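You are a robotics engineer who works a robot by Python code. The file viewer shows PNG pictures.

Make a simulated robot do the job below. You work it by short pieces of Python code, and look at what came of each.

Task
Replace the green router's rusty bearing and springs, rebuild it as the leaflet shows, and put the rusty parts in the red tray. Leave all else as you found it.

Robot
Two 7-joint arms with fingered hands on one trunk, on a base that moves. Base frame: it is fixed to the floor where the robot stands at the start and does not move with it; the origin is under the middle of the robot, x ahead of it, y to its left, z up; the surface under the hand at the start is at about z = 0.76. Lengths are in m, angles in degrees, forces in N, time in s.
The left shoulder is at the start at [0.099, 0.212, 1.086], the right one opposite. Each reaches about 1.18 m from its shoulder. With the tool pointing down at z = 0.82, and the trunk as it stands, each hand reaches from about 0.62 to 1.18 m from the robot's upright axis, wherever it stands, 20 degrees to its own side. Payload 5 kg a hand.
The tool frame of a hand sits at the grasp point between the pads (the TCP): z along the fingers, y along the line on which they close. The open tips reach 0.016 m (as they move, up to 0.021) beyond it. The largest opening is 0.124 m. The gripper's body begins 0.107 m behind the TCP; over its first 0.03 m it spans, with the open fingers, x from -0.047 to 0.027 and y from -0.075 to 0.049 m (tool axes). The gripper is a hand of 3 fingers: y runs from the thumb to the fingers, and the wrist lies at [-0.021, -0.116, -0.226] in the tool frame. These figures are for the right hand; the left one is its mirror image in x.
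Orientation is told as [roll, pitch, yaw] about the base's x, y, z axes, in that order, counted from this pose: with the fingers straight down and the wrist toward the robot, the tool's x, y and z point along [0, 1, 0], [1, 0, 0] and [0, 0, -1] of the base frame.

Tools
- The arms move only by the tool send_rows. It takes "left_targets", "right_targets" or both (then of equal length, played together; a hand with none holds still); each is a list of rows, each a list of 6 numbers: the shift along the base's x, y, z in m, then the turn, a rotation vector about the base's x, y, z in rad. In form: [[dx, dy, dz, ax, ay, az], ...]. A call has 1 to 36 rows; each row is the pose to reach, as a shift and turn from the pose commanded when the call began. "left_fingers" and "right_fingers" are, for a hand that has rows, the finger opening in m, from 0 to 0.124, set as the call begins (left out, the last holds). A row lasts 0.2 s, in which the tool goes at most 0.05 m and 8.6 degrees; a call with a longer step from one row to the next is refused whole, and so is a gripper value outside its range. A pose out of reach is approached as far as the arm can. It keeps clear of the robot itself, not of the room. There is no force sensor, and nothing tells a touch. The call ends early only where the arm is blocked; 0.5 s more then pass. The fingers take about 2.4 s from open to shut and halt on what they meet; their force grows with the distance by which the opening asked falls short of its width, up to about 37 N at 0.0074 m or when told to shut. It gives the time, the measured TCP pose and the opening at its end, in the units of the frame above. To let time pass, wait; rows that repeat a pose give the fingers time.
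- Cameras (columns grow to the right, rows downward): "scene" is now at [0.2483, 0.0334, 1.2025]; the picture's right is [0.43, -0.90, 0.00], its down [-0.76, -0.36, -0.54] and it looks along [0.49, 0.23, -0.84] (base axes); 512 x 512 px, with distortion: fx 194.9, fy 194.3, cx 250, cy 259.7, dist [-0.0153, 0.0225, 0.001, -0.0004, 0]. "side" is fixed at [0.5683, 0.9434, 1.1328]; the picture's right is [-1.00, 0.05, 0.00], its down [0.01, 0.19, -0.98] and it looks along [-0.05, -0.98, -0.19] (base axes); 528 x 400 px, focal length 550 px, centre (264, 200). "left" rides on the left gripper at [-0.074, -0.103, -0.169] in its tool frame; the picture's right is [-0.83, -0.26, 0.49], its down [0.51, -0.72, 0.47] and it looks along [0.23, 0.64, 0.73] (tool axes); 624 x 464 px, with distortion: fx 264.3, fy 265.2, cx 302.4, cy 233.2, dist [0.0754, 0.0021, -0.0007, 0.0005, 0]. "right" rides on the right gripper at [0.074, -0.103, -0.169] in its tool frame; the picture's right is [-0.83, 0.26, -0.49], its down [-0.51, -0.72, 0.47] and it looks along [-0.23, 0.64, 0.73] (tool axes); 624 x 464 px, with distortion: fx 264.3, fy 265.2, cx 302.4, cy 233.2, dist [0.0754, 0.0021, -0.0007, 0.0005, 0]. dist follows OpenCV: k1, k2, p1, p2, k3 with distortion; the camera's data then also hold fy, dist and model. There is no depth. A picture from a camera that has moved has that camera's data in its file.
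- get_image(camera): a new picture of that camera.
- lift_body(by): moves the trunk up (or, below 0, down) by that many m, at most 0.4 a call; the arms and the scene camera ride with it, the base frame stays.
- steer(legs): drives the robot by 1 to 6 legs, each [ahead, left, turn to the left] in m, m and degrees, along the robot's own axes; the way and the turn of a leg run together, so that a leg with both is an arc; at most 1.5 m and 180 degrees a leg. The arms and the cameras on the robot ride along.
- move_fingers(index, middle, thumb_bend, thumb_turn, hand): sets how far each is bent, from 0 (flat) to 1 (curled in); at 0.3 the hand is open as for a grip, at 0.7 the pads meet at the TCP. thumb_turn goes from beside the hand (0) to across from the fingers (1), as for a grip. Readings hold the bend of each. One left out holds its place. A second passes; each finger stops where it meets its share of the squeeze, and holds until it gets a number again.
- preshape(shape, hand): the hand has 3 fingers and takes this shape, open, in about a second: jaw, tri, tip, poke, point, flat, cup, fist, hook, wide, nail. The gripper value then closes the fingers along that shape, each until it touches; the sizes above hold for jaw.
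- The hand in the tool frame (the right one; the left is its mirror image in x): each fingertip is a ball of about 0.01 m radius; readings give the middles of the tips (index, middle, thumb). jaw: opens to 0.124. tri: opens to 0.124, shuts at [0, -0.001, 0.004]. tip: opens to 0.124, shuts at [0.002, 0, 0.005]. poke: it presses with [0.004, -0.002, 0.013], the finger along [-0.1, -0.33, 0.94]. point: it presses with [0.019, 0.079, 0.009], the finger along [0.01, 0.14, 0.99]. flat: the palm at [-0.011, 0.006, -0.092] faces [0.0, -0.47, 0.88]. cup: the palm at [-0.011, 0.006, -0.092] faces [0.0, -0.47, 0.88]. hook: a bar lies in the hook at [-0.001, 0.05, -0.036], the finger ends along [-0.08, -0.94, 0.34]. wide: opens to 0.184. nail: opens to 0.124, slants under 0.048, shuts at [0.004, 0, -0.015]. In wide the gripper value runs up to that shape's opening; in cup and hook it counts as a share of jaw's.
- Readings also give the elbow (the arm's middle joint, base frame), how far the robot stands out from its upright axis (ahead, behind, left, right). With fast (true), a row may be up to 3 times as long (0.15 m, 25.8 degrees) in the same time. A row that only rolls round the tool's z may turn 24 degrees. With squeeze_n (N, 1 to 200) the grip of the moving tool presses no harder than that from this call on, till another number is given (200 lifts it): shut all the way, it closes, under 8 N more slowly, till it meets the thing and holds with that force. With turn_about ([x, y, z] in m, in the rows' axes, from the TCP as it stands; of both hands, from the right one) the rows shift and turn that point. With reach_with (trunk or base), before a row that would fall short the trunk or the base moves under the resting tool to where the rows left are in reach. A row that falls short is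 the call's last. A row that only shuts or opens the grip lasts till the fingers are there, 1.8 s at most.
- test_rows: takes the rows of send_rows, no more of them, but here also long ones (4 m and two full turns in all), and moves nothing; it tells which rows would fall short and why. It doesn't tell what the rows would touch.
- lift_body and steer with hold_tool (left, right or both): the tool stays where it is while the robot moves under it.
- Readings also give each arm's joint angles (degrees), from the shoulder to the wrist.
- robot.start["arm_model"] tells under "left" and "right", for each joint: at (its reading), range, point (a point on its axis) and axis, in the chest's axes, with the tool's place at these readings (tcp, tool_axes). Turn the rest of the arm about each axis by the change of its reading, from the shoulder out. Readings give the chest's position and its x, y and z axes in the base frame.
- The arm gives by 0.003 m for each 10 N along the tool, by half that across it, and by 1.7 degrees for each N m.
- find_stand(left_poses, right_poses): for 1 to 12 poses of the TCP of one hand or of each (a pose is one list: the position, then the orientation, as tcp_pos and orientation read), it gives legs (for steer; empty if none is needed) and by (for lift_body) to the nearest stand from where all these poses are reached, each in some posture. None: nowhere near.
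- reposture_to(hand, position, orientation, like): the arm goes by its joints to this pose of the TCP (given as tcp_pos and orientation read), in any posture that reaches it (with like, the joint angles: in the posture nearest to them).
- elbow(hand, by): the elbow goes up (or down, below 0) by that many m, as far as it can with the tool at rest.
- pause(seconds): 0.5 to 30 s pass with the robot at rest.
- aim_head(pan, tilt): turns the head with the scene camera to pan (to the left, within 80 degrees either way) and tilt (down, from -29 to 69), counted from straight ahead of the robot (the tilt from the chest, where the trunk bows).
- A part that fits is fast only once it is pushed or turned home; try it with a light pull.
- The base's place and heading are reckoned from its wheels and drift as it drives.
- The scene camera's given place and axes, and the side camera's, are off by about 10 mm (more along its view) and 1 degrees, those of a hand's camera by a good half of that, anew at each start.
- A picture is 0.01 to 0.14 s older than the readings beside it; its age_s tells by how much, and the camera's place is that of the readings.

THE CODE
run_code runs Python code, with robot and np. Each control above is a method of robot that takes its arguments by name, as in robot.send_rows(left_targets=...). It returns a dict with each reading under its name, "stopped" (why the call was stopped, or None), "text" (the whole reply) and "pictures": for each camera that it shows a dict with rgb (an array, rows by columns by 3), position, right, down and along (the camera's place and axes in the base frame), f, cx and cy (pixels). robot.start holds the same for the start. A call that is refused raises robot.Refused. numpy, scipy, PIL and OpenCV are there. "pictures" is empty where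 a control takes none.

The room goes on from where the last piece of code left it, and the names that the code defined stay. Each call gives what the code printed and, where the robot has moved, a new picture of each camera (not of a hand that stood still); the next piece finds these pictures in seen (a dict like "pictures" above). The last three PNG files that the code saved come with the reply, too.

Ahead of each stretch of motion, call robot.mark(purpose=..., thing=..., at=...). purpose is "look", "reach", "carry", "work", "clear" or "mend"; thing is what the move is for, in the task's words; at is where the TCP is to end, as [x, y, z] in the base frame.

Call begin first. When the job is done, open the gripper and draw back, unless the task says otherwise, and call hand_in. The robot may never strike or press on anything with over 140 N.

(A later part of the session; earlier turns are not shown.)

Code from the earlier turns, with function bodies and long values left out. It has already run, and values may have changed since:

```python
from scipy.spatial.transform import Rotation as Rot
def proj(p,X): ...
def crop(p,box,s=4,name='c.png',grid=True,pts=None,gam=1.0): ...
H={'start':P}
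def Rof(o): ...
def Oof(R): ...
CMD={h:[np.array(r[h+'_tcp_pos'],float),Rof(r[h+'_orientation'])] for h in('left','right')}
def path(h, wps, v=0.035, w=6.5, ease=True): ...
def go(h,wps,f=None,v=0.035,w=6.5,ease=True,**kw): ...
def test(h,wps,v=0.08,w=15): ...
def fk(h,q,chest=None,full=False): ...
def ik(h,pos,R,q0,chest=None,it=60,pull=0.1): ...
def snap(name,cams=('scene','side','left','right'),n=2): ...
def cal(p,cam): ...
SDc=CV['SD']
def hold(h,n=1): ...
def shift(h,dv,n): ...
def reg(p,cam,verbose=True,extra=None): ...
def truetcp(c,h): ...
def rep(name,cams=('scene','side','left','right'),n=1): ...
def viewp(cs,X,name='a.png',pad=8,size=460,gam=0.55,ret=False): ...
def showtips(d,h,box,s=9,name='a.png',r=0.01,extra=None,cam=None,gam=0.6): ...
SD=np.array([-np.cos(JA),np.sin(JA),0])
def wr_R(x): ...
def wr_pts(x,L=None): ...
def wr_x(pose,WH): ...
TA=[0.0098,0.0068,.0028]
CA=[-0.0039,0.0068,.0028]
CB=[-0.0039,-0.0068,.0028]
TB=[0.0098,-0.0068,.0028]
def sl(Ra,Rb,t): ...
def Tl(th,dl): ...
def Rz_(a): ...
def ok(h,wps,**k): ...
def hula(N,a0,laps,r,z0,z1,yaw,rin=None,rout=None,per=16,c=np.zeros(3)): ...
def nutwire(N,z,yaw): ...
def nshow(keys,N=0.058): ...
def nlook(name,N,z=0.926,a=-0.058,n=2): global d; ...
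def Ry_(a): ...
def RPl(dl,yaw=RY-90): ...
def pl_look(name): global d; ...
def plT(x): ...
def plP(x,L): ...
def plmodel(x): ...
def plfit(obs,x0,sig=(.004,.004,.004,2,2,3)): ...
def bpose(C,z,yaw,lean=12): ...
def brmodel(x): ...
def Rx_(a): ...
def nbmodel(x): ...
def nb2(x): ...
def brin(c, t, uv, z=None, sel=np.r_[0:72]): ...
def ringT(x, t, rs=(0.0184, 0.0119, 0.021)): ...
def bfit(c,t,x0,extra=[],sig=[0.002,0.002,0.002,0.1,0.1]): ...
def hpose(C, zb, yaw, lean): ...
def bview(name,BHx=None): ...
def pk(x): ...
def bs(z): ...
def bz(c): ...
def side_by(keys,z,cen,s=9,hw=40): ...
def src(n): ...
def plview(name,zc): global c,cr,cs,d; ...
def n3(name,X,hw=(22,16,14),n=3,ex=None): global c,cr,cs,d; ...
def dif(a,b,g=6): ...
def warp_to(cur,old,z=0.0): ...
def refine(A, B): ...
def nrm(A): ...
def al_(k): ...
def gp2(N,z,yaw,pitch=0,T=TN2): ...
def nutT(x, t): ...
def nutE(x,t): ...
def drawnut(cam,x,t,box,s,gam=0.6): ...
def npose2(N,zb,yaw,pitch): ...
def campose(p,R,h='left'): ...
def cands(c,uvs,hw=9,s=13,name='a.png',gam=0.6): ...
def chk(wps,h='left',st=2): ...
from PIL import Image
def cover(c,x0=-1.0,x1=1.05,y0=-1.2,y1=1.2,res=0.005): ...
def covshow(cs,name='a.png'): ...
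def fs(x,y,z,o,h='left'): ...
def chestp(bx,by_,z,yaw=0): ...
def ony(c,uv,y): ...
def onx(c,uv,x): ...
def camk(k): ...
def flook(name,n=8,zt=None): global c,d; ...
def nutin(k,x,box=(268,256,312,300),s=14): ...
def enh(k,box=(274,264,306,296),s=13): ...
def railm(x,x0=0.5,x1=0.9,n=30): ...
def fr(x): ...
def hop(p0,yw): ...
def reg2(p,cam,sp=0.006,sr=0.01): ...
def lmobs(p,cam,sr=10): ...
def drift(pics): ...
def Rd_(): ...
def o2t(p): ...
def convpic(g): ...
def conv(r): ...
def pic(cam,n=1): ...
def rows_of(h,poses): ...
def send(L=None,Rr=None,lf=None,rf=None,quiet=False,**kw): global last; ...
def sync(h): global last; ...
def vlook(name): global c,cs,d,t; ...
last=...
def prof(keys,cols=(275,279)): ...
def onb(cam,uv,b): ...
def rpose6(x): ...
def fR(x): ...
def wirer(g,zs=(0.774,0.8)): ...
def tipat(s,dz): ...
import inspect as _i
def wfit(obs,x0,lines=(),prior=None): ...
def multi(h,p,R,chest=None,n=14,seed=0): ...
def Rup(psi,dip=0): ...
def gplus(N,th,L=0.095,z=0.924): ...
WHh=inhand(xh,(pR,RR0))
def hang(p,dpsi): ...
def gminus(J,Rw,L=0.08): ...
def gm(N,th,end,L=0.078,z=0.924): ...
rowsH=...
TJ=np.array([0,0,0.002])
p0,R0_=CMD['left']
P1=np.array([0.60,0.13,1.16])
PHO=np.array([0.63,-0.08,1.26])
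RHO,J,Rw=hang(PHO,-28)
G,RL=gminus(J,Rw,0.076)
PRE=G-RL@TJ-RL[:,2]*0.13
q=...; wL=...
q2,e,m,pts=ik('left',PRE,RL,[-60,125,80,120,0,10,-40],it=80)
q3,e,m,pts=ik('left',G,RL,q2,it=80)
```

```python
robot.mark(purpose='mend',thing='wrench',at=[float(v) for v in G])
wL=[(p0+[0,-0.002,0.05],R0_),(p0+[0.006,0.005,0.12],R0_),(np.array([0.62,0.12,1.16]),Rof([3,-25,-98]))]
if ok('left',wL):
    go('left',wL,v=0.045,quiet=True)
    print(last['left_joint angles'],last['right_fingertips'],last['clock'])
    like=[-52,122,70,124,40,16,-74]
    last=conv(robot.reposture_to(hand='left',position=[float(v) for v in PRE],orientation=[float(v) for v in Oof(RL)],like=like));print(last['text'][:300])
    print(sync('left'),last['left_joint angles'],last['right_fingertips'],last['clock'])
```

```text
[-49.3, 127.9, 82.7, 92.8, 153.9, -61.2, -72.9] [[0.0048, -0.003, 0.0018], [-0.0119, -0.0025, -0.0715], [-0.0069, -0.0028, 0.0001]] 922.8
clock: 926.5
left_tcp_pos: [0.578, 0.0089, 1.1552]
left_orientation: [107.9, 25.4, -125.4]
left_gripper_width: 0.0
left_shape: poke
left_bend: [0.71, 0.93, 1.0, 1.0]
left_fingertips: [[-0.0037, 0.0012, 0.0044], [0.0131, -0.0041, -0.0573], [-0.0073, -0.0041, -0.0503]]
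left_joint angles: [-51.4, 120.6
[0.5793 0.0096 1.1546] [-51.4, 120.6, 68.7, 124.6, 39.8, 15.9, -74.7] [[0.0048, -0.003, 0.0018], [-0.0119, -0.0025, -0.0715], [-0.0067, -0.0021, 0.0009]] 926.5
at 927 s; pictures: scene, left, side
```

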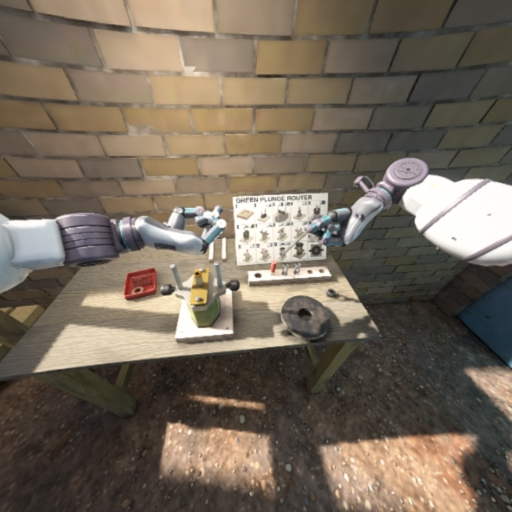

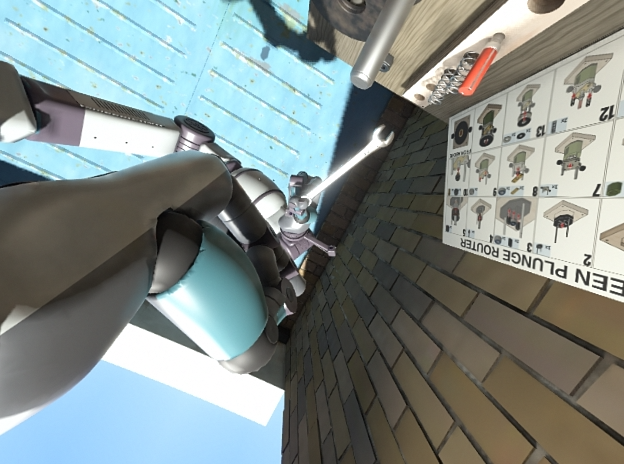

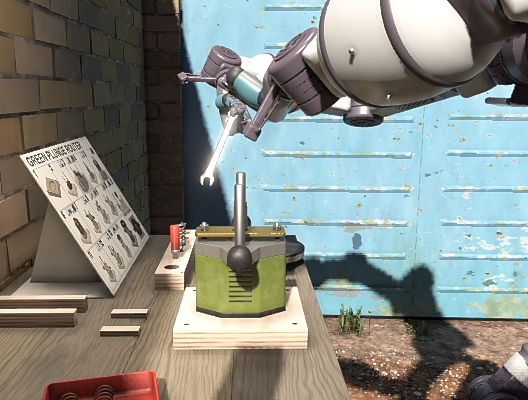

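```python
last=conv(robot.preshape(shape='jaw',hand='left'))
pr,Rr0=CMD['right']
wR=[(np.array([0.61,-0.17,1.20]),Rz_(-16)@Rr0),(PHO,Rz_(-28)@Rr0)]
Rp=path('right',wR,v=0.022,w=4)
Lp=path('left',[(G-RL@TJ-RL[:,2]*0.075,RL)],v=0.01)
Lp=hold('left',len(Rp)-len(Lp))+Lp
send(L=Lp,Rr=Rp,lf=0.045)
d=snap('x0',n=2);print(last['right_fingertips'],last['left_fingertips'],last['clock'])
d['leftc']=cal(d['left'],'left');d['rightc']=cal(d['right'],'right');d['scenec']=cal(d['scene'],'scene');d['sidec']=dict(SDc,rgb=d['side']['rgb']);d['sidec'].pop('g',None)
for h in('left','right'): d[h+'t']=(np.array(last[h+'_tcp_pos']),Rof(last[h+'_orientation']))
x_=wr_x(d['rightt'],WHh)
viewp([d['leftc'],d['sidec'],d['rightc']],wr_pts(x_),size=560,gam=0.8)
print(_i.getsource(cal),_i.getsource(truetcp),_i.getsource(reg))
```

```text
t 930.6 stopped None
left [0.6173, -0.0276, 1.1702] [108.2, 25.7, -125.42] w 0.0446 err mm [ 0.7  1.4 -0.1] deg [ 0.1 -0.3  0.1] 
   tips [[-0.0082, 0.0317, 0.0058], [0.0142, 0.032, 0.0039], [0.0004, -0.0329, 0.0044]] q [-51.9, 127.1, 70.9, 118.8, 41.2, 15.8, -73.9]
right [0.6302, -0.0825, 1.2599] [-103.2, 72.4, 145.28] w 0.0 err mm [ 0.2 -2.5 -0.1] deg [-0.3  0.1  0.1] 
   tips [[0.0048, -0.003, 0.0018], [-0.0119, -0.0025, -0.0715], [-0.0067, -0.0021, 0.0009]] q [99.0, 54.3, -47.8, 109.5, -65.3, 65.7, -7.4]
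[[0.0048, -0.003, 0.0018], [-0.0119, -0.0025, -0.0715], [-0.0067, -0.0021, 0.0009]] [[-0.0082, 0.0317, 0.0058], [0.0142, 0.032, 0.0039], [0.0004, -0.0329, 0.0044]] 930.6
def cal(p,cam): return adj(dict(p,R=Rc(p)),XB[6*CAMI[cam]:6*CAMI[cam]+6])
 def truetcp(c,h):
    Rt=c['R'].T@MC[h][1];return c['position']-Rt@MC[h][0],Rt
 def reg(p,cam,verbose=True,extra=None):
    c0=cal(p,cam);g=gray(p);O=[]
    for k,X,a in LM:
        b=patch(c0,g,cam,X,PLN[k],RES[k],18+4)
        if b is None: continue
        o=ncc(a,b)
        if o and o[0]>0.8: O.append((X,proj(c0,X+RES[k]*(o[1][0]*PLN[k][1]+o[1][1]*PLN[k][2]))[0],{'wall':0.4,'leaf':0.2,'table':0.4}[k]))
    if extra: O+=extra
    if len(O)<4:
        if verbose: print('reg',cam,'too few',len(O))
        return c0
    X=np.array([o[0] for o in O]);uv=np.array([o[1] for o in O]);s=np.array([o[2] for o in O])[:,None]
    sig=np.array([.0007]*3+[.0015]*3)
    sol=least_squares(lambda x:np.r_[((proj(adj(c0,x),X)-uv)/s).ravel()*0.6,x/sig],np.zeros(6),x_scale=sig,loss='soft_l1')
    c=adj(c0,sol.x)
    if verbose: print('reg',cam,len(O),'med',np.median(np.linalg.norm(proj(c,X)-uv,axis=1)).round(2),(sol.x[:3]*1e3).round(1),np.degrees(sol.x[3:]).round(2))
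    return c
at 931 s; pictures: scene, right, left, side, a.png
```

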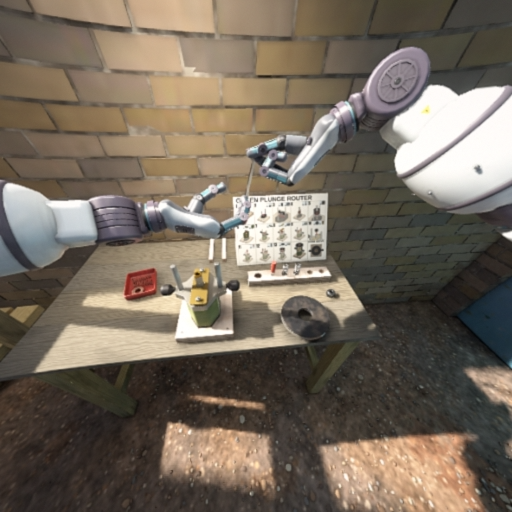

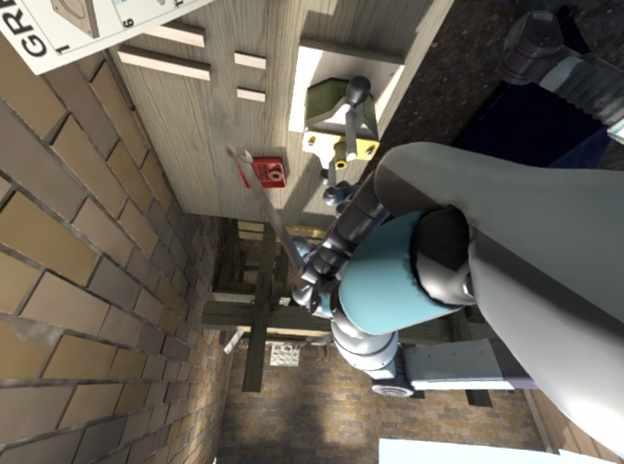

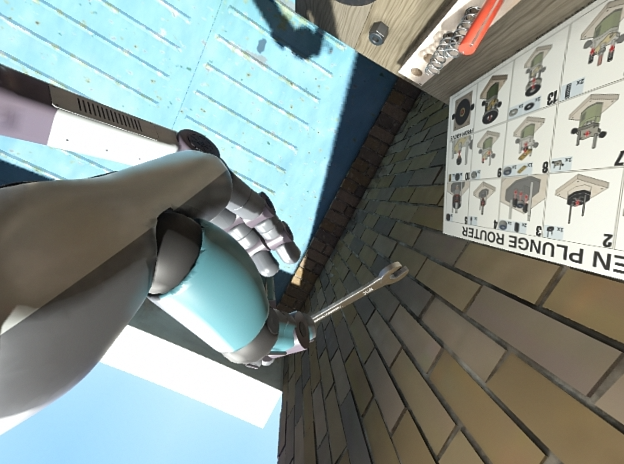

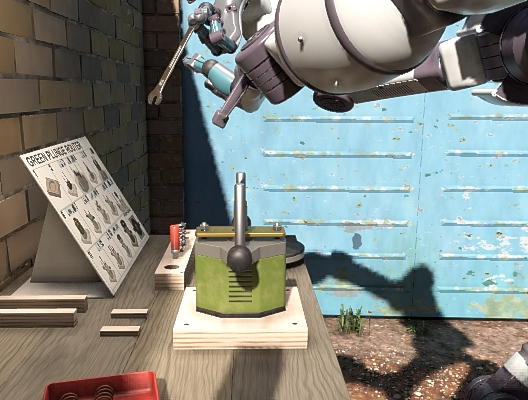

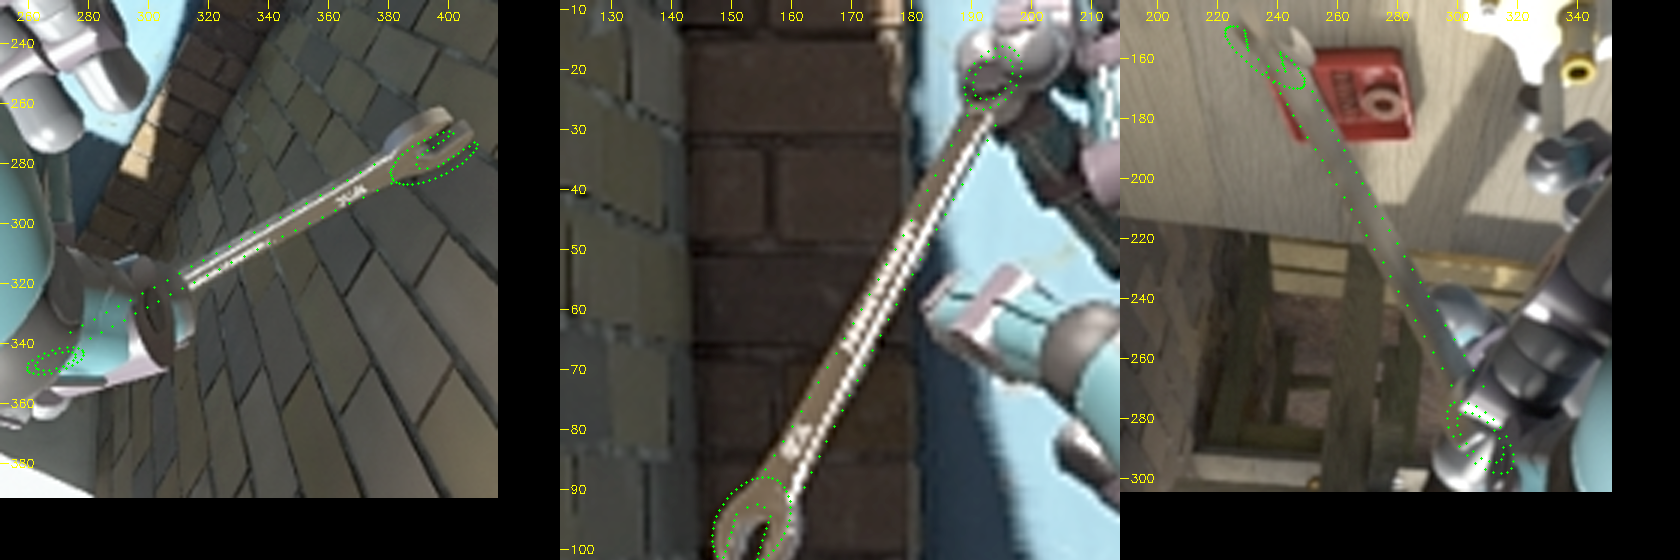

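```python
d=rep('x1',n=2);cl,cr,cs,csd=d['leftc'],d['rightc'],d['scenec'],d['sidec']
x_=wr_x(d['rightt'],WHh)
a=crop(cl,(375,250,420,295),12,None,gam=0.8,pts=proj(cl,wr_pts(x_)));b=crop(csd,(138,80,168,110),18,None,gam=0.8,pts=proj(csd,wr_pts(x_)));c_=crop(cr,(215,135,260,180),12,None,pts=proj(cr,wr_pts(x_)))
Image.fromarray(np.hstack([a,b,c_])).save('a.png')
showtips(d,'left',(140,0,240,110),8,'b.png',cam='side',r=0.009,gam=0.9)
showtips(d,'left',(200,130,290,235),9,'c.png',cam='scene',r=0.009,gam=1.2,extra=wr_pts(x_)[::2]);
```

```text
left true tcp [ 0.6173 -0.0281  1.169 ] router [ 0.0647 -0.1114  1.169 ] dev mm [ 0.7  0.9 -1.4] deg [-0.  -0.4  0. ]
right true tcp [ 0.6296 -0.0808  1.2588] router [ 0.0784 -0.1638  1.2588] dev mm [-0.4 -0.8 -1.2] deg [-0.1  0.1  0. ]
at 931 s; pictures: a.png, b.png, c.png
```

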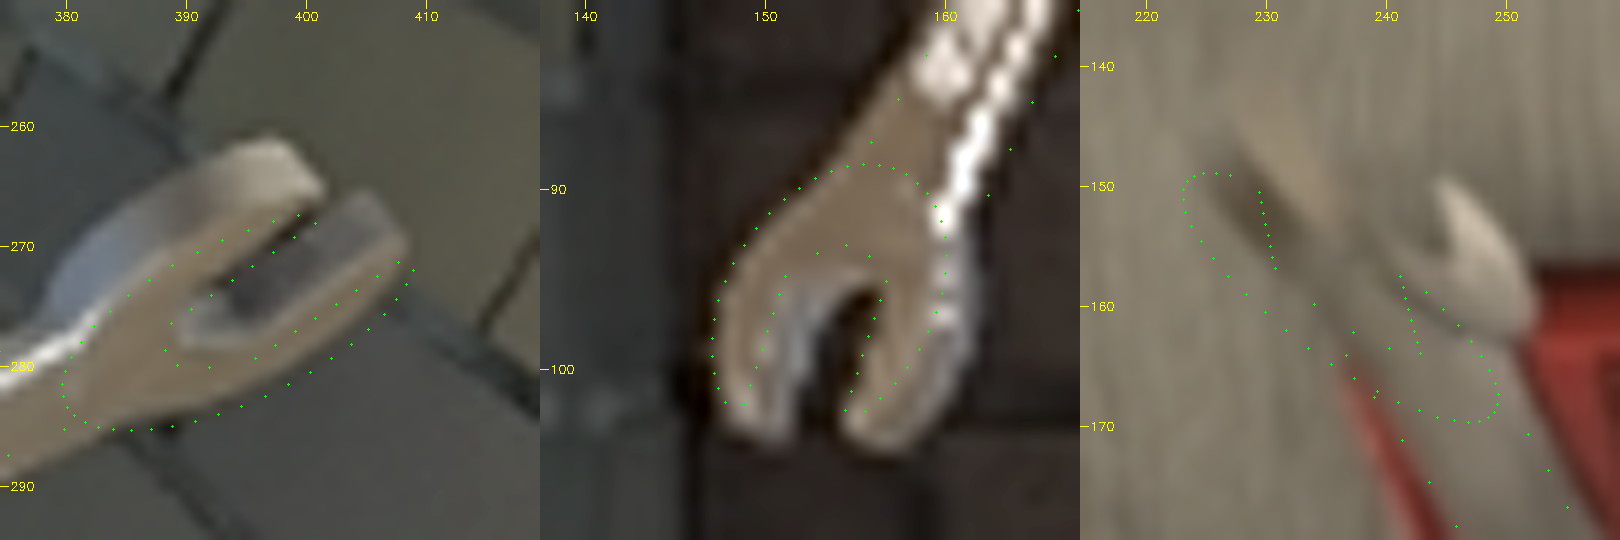

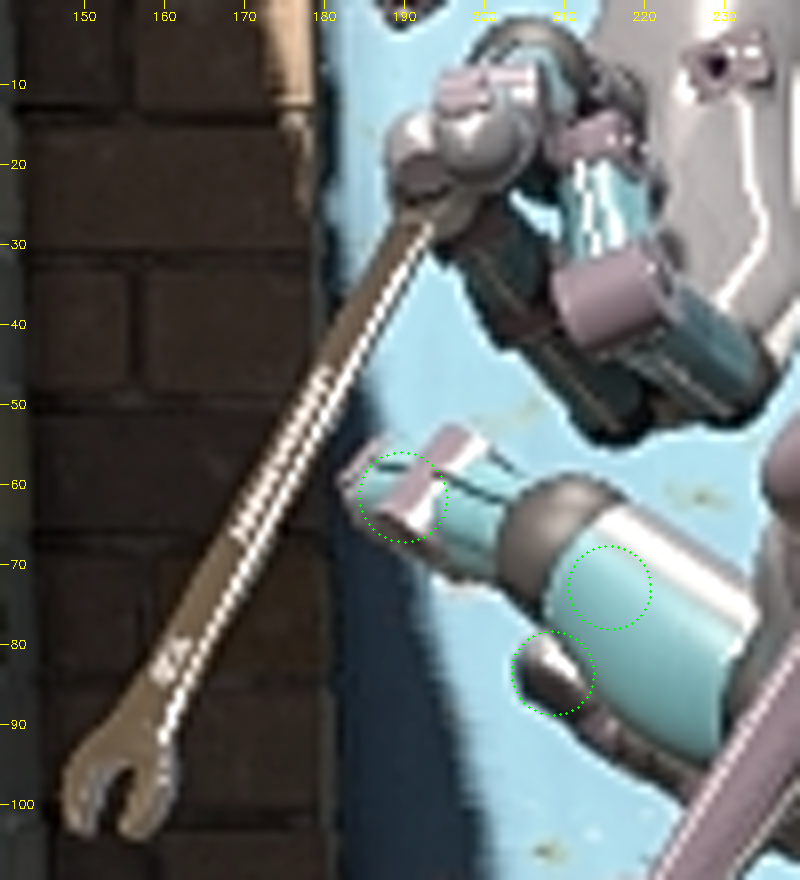

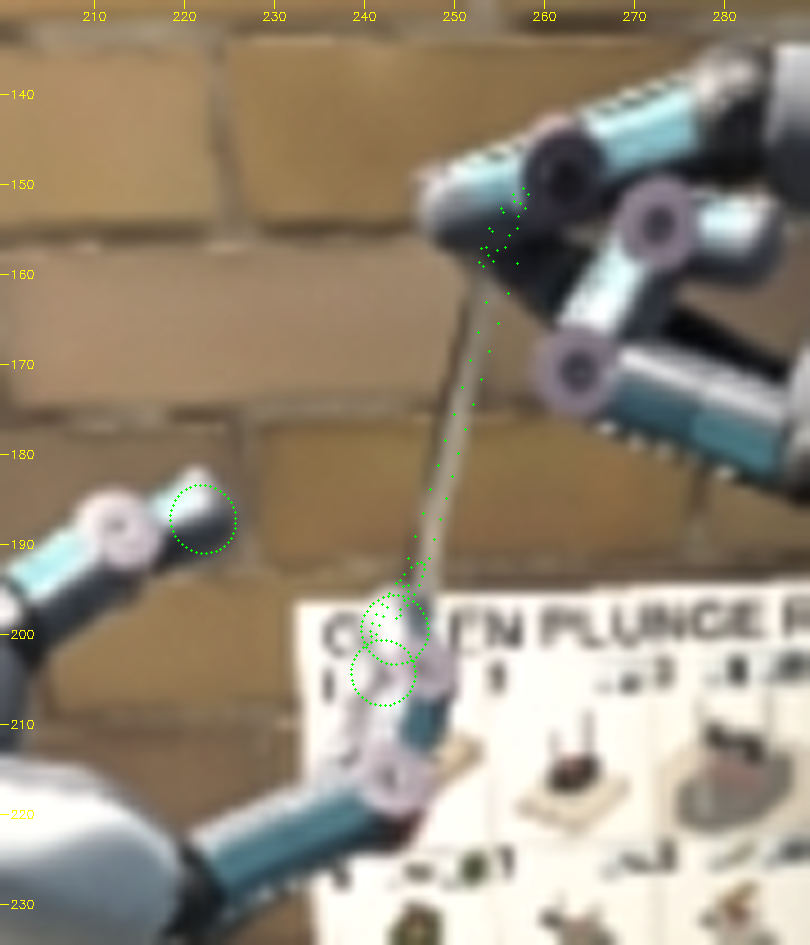

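```python
for c in(cl,csd): print(proj(c,wr_pts(x_,np.array([TA,CA,CB,TB]))).round(1))
x1=wfit([(cl,(401.3,265.5),TA,.5),(cl,(388.7,275.3),CA,.7),(cl,(395,278),CB,1.0),(cl,(408.3,269.7),TB,.5),(csd,(155,103.3),TA,.7),(csd,(156.2,95.3),CA,.7),(csd,(151.6,95.4),CB,.7),(csd,(149.2,103),TB,.7),(cr,(244.5,149.5),[0.0098,0.0068,-.0028],1.5),(cr,(227.5,144),[0.0098,-0.0068,-.0028],2)],x_,
  lines=[(csd,(190,29),SD*0.02,SD*0.1,1),(cr,(278.5,232),SD*0.02,SD*0.1,1),(cl,(315,319),SD*0.02,SD*0.1,.7),(cs,(252.5,165),SD*0.02,SD*0.1,1)])
G,RLn=gminus(x1[:3],wr_R(x1),0.076);print(G,np.degrees(Rot.from_matrix(RLn@RL.T).as_rotvec()))
pp,R=d['leftt'];print('G in tool',R.T@(G-pp))
cor=CMD['left'][0]-pp
TJ=np.array([0,0,0.001])
pg=G-RLn@TJ+cor*0.7
wps=[(pg-RLn[:,2]*0.035,RLn),(pg,RLn,0.012)]
if ok('left',wps): go('left',wps,v=0.018,f=0.03)
d=rep('x2',n=2);cl,cr,cs,csd=d['leftc'],d['rightc'],d['scenec'],d['sidec'];pp,R=d['leftt'];print('G in tool',R.T@(G-pp))
showtips(d,'left',(135,10,215,110),9,'b.png',cam='side',r=0.009,gam=0.9,extra=wr_pts(x1)[::2])
showtips(d,'left',(260,200,440,340),6,'a.png',r=0.009,gam=0.8,extra=wr_pts(x1)[::2])
showtips(d,'left',(200,130,340,310),5,'c.png',cam='right',r=0.009,gam=0.8,extra=wr_pts(x1)[::2]);
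```

```text
[[400.8 268.1]
 [388.8 276.4]
 [395.8 279.4]
 [407.7 271.4]]
[[154.5 102.3]
 [156.7  95.2]
 [151.1  94.9]
 [148.9 102. ]]
[  0.707   -0.0713   1.1239  28.3599  61.3222 -40.678 ] [-0.7  0.6  0.9 -0.7  1.5  0.3 -0.9 -0.  -0.6 -0.   0.5  0.9 -1.1  0.1 -0.5 -0.4 -0.5  0.4  2.1 -0.4  0.3 -0.1 -0.5  0.4]
[ 0.6714 -0.0791  1.1906] [-4.2365  1.1192  1.7654]
G in tool [-0.0005 -0.0002  0.0774]
t 932.6 stopped None
left [0.6701, -0.083, 1.1915] [109.8, 21.4, -123.42] w 0.0304 err mm [-0.1 -3.9  0.3] deg [-0.  -0.2 -0.3] 
   tips [[-0.008, 0.0245, 0.0049], [0.0157, 0.0247, 0.0056], [-0.0002, -0.0244, 0.0036]] q [-58.5, 135.0, 79.9, 111.3, 46.4, 13.5, -76.2]
left true tcp [ 0.6698 -0.0823  1.1905] router [ 0.1186 -0.1642  1.1905] dev mm [-0.4 -3.2 -0.7] deg [-0.1 -0.3 -0.2]
right true tcp [ 0.6301 -0.0806  1.2587] router [ 0.0788 -0.1635  1.2587] dev mm [ 0.1 -0.6 -1.3] deg [-0.   0.1  0. ]
G in tool [-0.001  -0.0033 -0.0008]
at 933 s; pictures: scene, left, side, b.png, a.png, c.png
```

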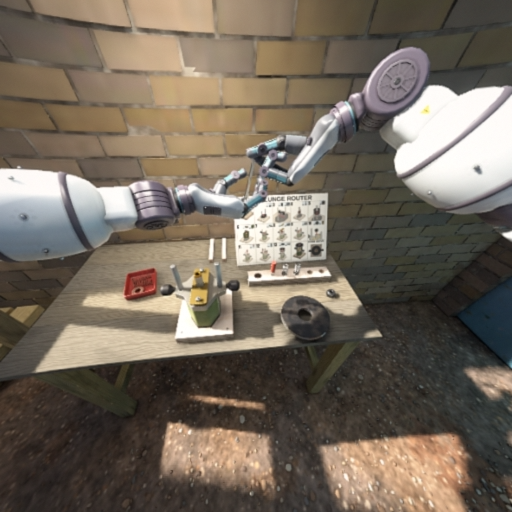

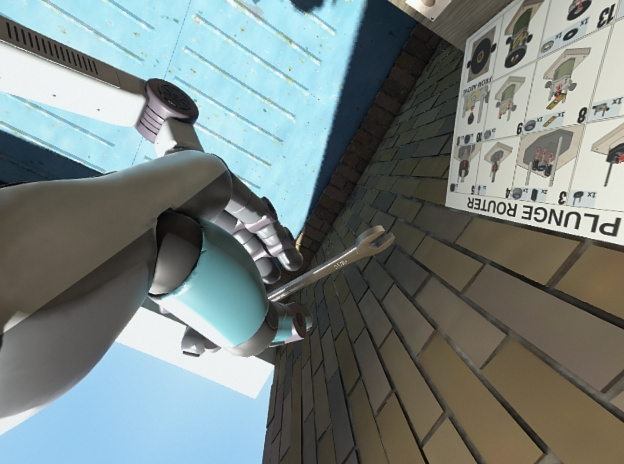

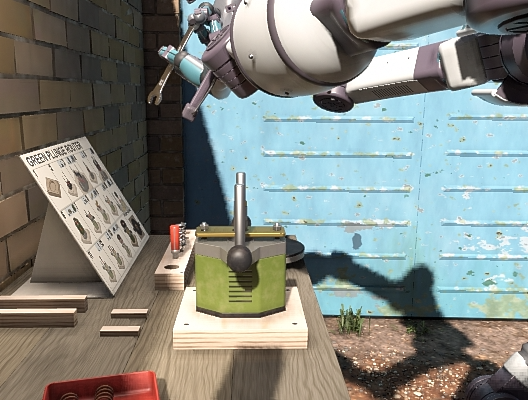

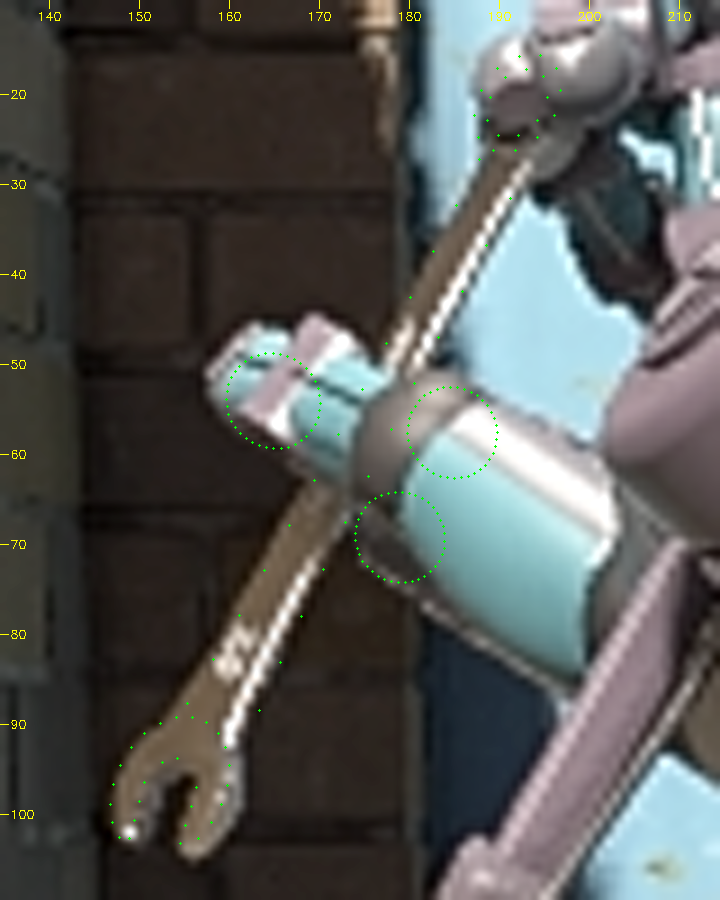

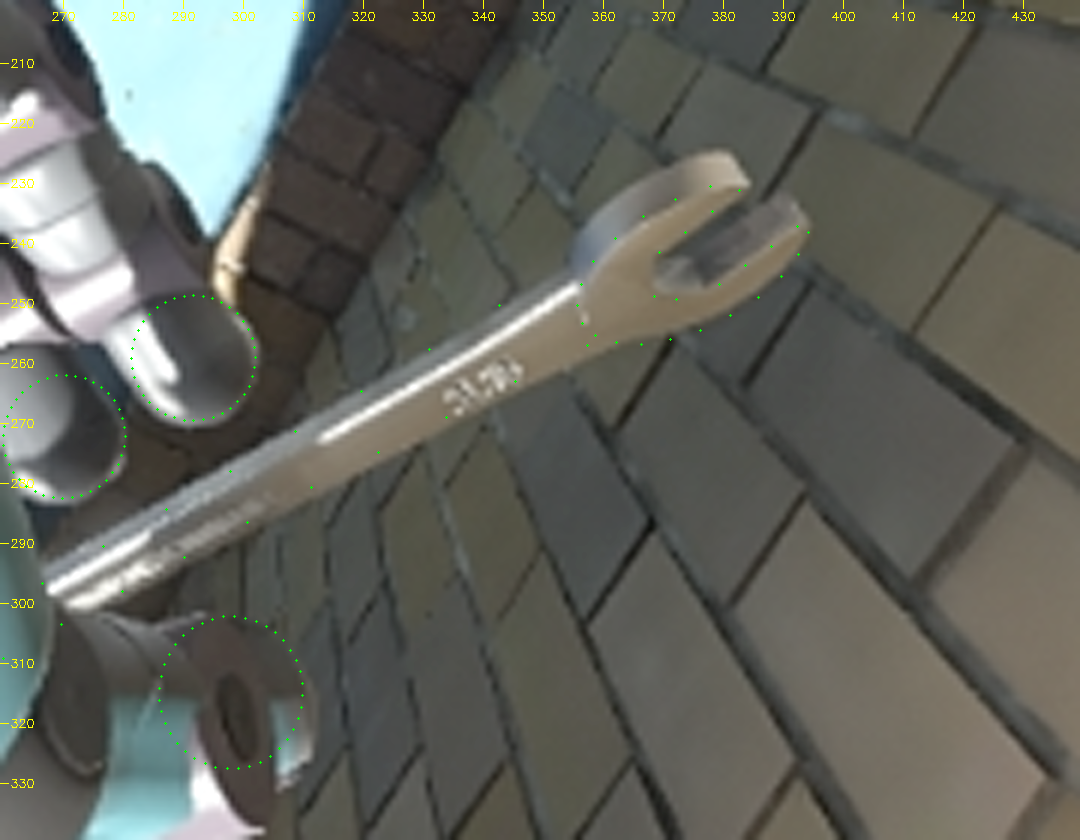

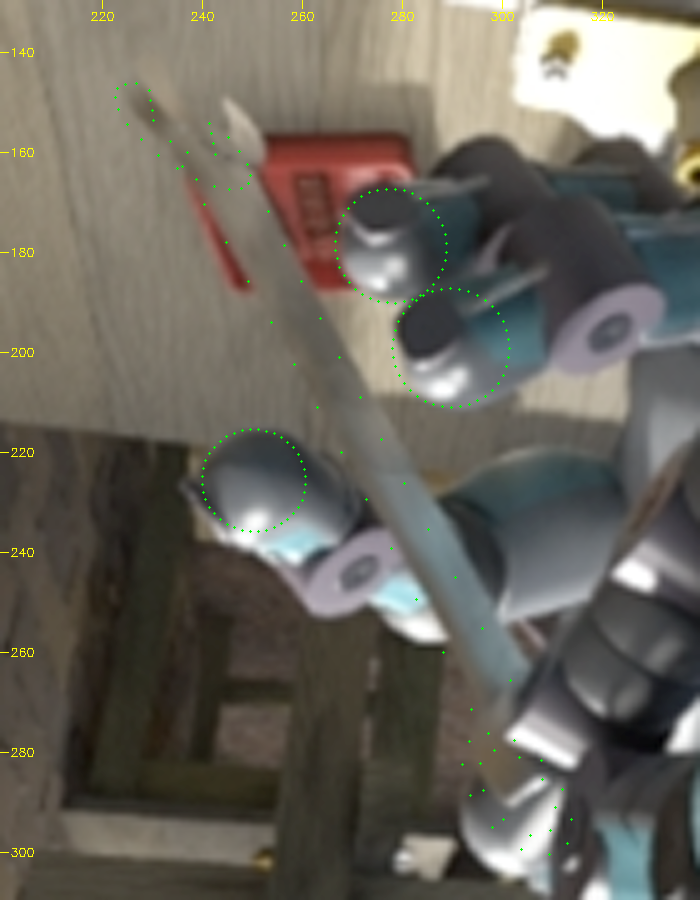

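```python
pp,R=d['leftt'];g=R.T@(G-pp);dv=R@np.array([0,g[1]*0.5,g[2]-0.0037]);print(dv)
send(L=shift('left',dv,2),lf=0.02)
d=rep('x3',('left','right'),n=1);pp,R=d['leftt'];g=R.T@(G-pp);print('G in tool',g)
if abs(g[2]-0.004)<0.002:
    send(L=hold('left',1),lf=0.0,squeeze_n=25)
    d=rep('x4',n=2);pp,R=d['leftt'];print('G in tool',R.T@(G-pp),last['left_bend'],last['right_fingertips'])
showtips(d,'left',(260,200,440,340),6,'a.png',r=0.009,gam=0.8,extra=wr_pts(x1)[::2])
showtips(d,'left',(200,130,340,310),5,'c.png',cam='right',r=0.009,gam=0.8,extra=wr_pts(x1)[::2]);
```

```text
[-0.0024  0.0041 -0.0008]
t 933.4 stopped None
left [0.6665, -0.0764, 1.1915] [109.8, 21.4, -123.32] w 0.0208 err mm [-1.3 -1.4  1.1] deg [-0.  -0.2 -0.2] 
   tips [[-0.0081, 0.0121, 0.002], [0.0169, 0.0168, 0.002], [-0.0005, -0.0099, 0.0003]] q [-58.4, 134.3, 79.7, 111.8, 46.2, 13.7, -76.1]
left true tcp [ 0.6671 -0.0763  1.1896] router [ 0.1157 -0.1582  1.1896] dev mm [-0.7 -1.3 -0.8] deg [-0.1 -0.3 -0.1]
right true tcp [ 0.63   -0.0806  1.2588] router [ 0.0787 -0.1636  1.2588] dev mm [-0.  -0.6 -1.2] deg [-0.   0.1  0.1]
G in tool [-0.0009 -0.0004  0.0051]
t 934.2 stopped None
left [0.6665, -0.0762, 1.1915] [109.8, 21.4, -123.32] w 0.0142 err mm [-1.3 -1.2  1.1] deg [-0.  -0.2 -0.2] 
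   tips [[-0.0086, 0.0203, 0.005], [0.0162, 0.011, 0.0049], [-0.0002, -0.0196, 0.0041]] q [-58.4, 134.3, 79.6, 111.7, 46.2, 13.7, -76.1]
left true tcp [ 0.6671 -0.0761  1.1895] router [ 0.1157 -0.158   1.1895] dev mm [-0.7 -1.1 -0.9] deg [-0.1 -0.3 -0.1]
right true tcp [ 0.63   -0.0803  1.259 ] router [ 0.0787 -0.1632  1.259 ] dev mm [-0.  -0.3 -1. ] deg [0.  0.  0.1]
G in tool [-0.0008 -0.0003  0.0053] [0.63, 0.69, 0.64, 1.0] [[0.0048, -0.003, 0.0018], [-0.0119, -0.0025, -0.0715], [-0.0067, -0.0021, 0.0009]]
at 934 s; pictures: scene, left, side, a.png, c.png
```

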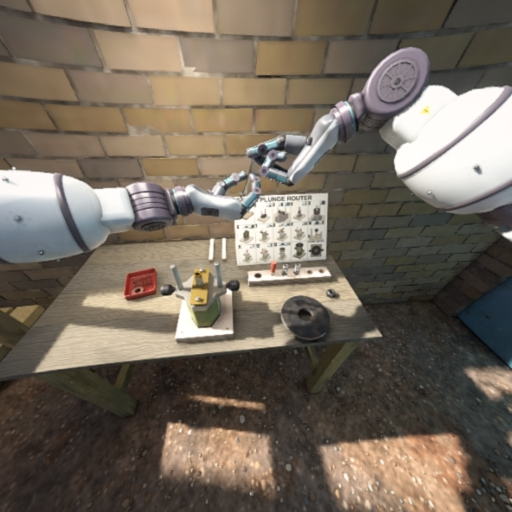

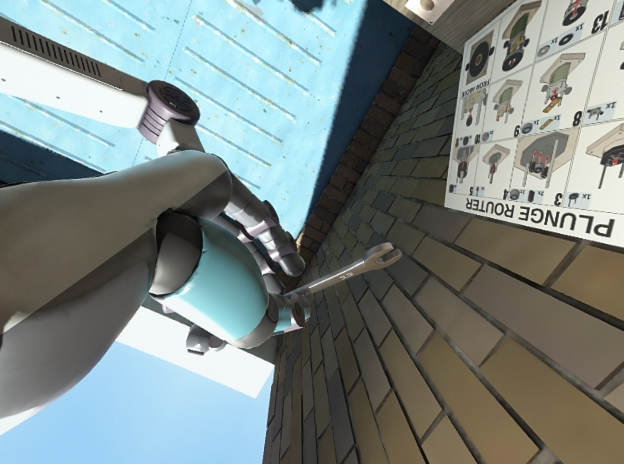

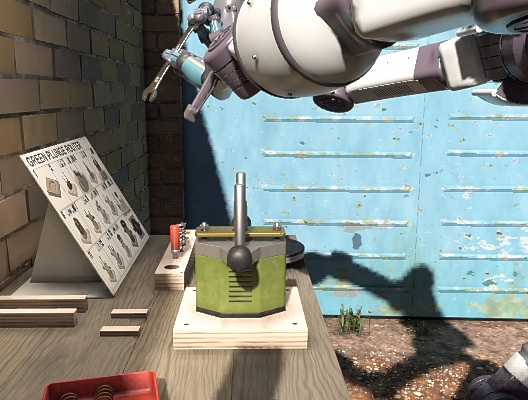

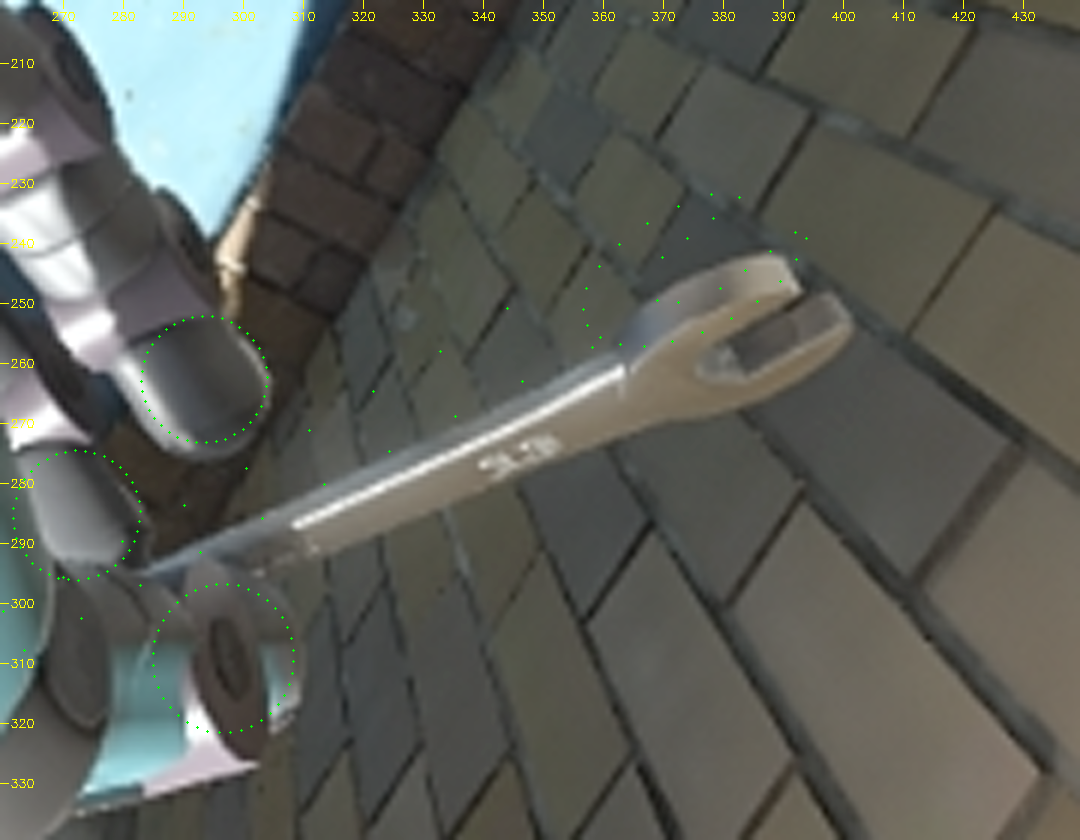

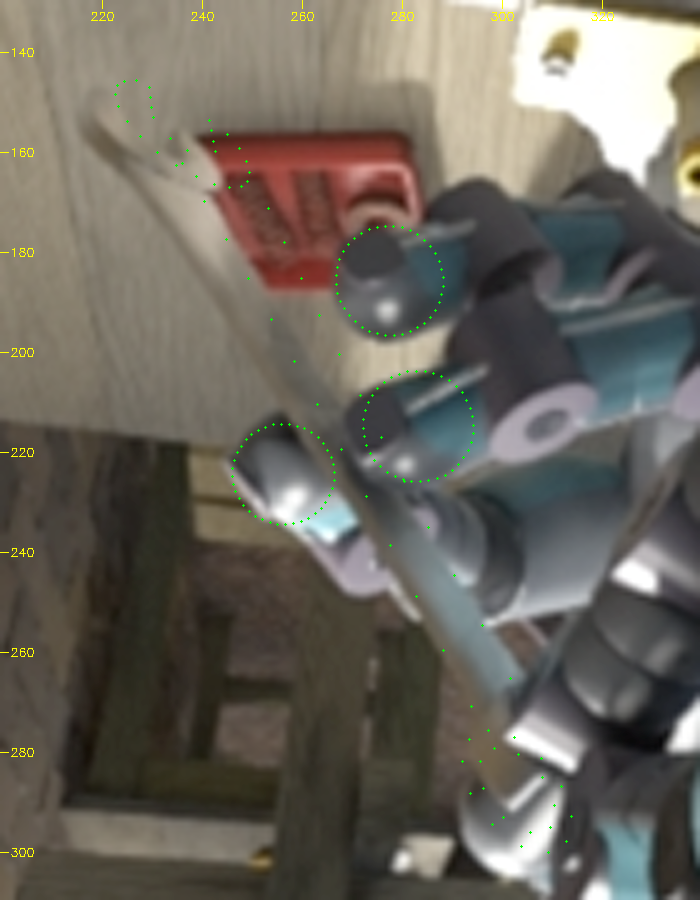

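```python
send(L=hold('left',3))
d=rep('x5',n=2);pp,R=d['leftt'];print('G in tool',R.T@(G-pp),last['left_bend'],last['right_fingertips'])
showtips(d,'left',(260,200,440,340),6,'a.png',r=0.009,gam=0.8)
showtips(d,'left',(200,130,340,310),5,'c.png',cam='right',r=0.009,gam=0.8);
```

```text
t 935.2 stopped None
left [0.6662, -0.0763, 1.1914] [109.7, 21.5, -123.32] w 0.0081 err mm [-1.6 -1.3  1. ] deg [ 0.1 -0.1 -0.1] 
   tips [[-0.0074, 0.0091, 0.002], [0.0155, 0.0097, 0.0051], [-0.0018, -0.0102, 0.0015]] q [-58.3, 134.3, 79.5, 111.8, 46.1, 13.7, -76.2]
left true tcp [ 0.6677 -0.0772  1.1891] router [ 0.1163 -0.1592  1.1891] dev mm [-0.1 -2.2 -1.3] deg [-0.  -0.4 -0.2]
right true tcp [ 0.6303 -0.0801  1.2594] router [ 0.0791 -0.163   1.2594] dev mm [ 0.3 -0.1 -0.6] deg [-0.2  0.   0.1]
G in tool [-0.0003 -0.001   0.0043] [0.71, 0.7, 0.68, 1.0] [[0.0051, -0.0041, 0.002], [-0.0119, -0.0025, -0.0715], [-0.0067, -0.0021, 0.0009]]
at 935 s; pictures: scene, left, side, a.png, c.png
```

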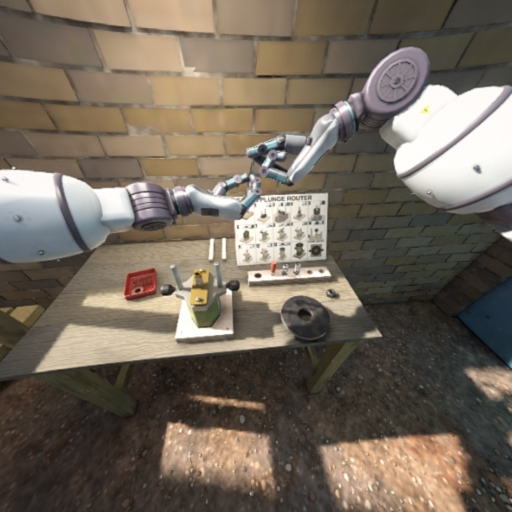

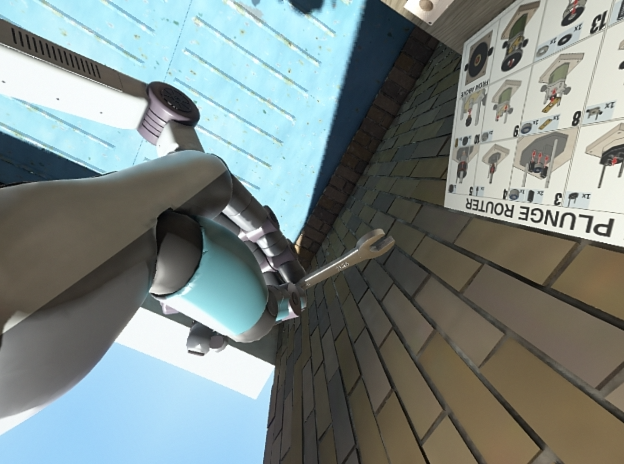

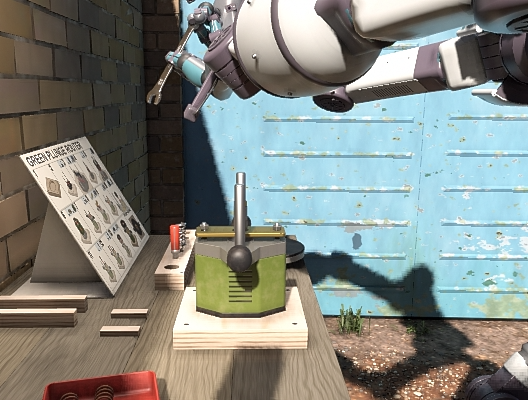

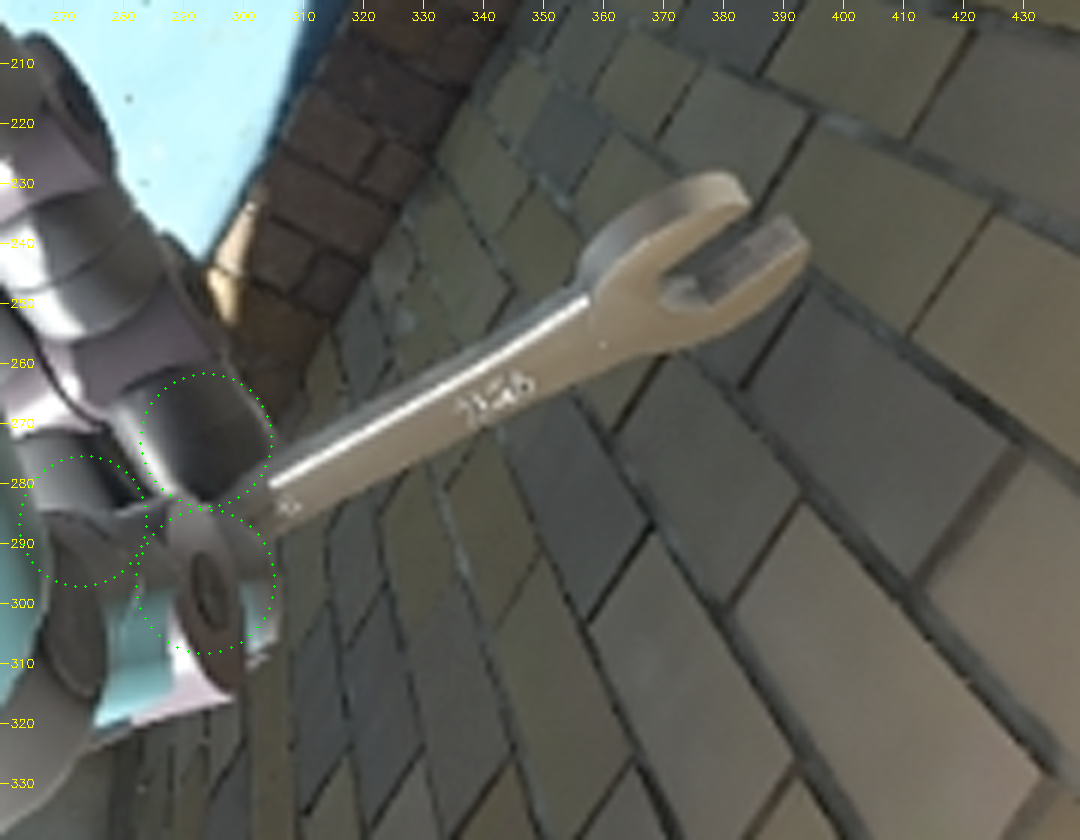

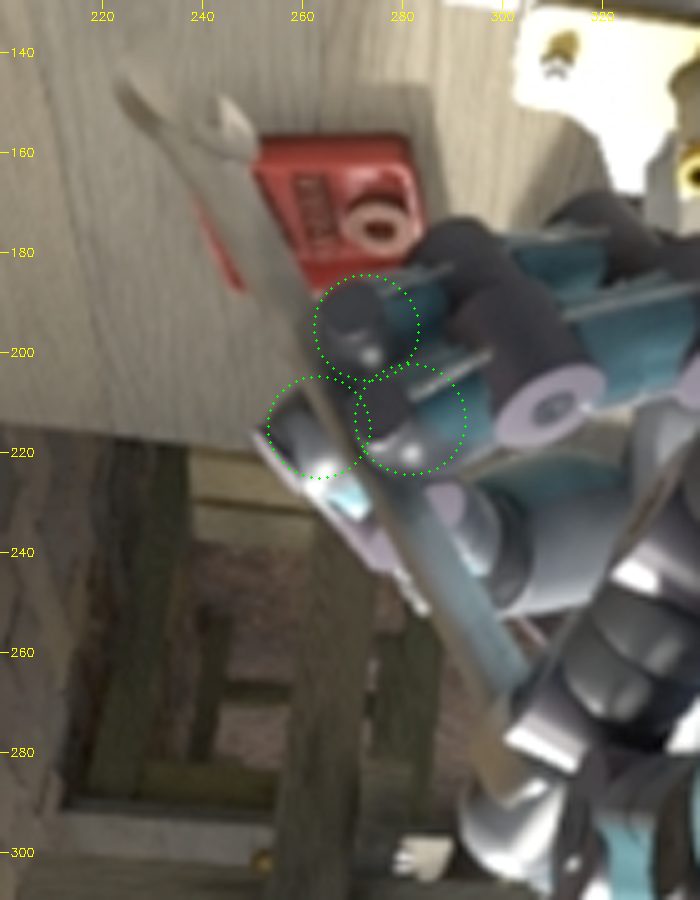

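```python
pr,Rr_=d['rightt'];rc=wr_pts(x1,np.array([SD*0.152]))[0];n=wr_R(x1)[:,2]
print('ring in right tool',Rr_.T@(rc-pr),'n',Rr_.T@n)
robot.mark(purpose='clear',thing='wrench',at=[float(v) for v in pr-n*0.05])
last=conv(robot.move_fingers(thumb_bend=0.45,hand='right'));print(last['right_bend'],last['right_fingertips'],last['left_fingertips'])
d=rep('x6',n=2)
def hv(keys):
    Image.fromarray(np.hstack([crop(H[k]['right'],(275,250,345,320),8,None,gam=0.8) for k in keys])).save('a.png')
    Image.fromarray(np.hstack([crop(H[k]['side'],(140,0,220,110),6,None,gam=0.8) for k in keys])).save('b.png')
    Image.fromarray(np.hstack([crop(H[k]['scene'],(225,130,295,200),8,None,gam=0.8) for k in keys])).save('c.png')
hv(['x5','x6'])
```

```text
ring in right tool [ 0.0078 -0.0005 -0.0044] n [ 0.0833 -0.3373  0.9377]
[0.72, 1.0, 0.69, 1.0] [[0.0061, -0.0031, 0.0018], [-0.0119, -0.0025, -0.0715], [-0.0129, -0.0376, 0.005]] [[-0.0069, 0.0092, 0.0026], [0.0155, 0.0097, 0.0051], [-0.0018, -0.0102, 0.0015]]
left true tcp [ 0.6677 -0.0771  1.1891] router [ 0.1164 -0.159   1.1891] dev mm [-0.1 -2.1 -1.3] deg [-0.1 -0.4 -0.1]
right true tcp [ 0.6302 -0.0801  1.2595] router [ 0.079  -0.163   1.2595] dev mm [ 0.2 -0.1 -0.5] deg [-0.1 -0.   0.1]
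at 937 s; pictures: scene, right, side, a.png, b.png, c.png
```

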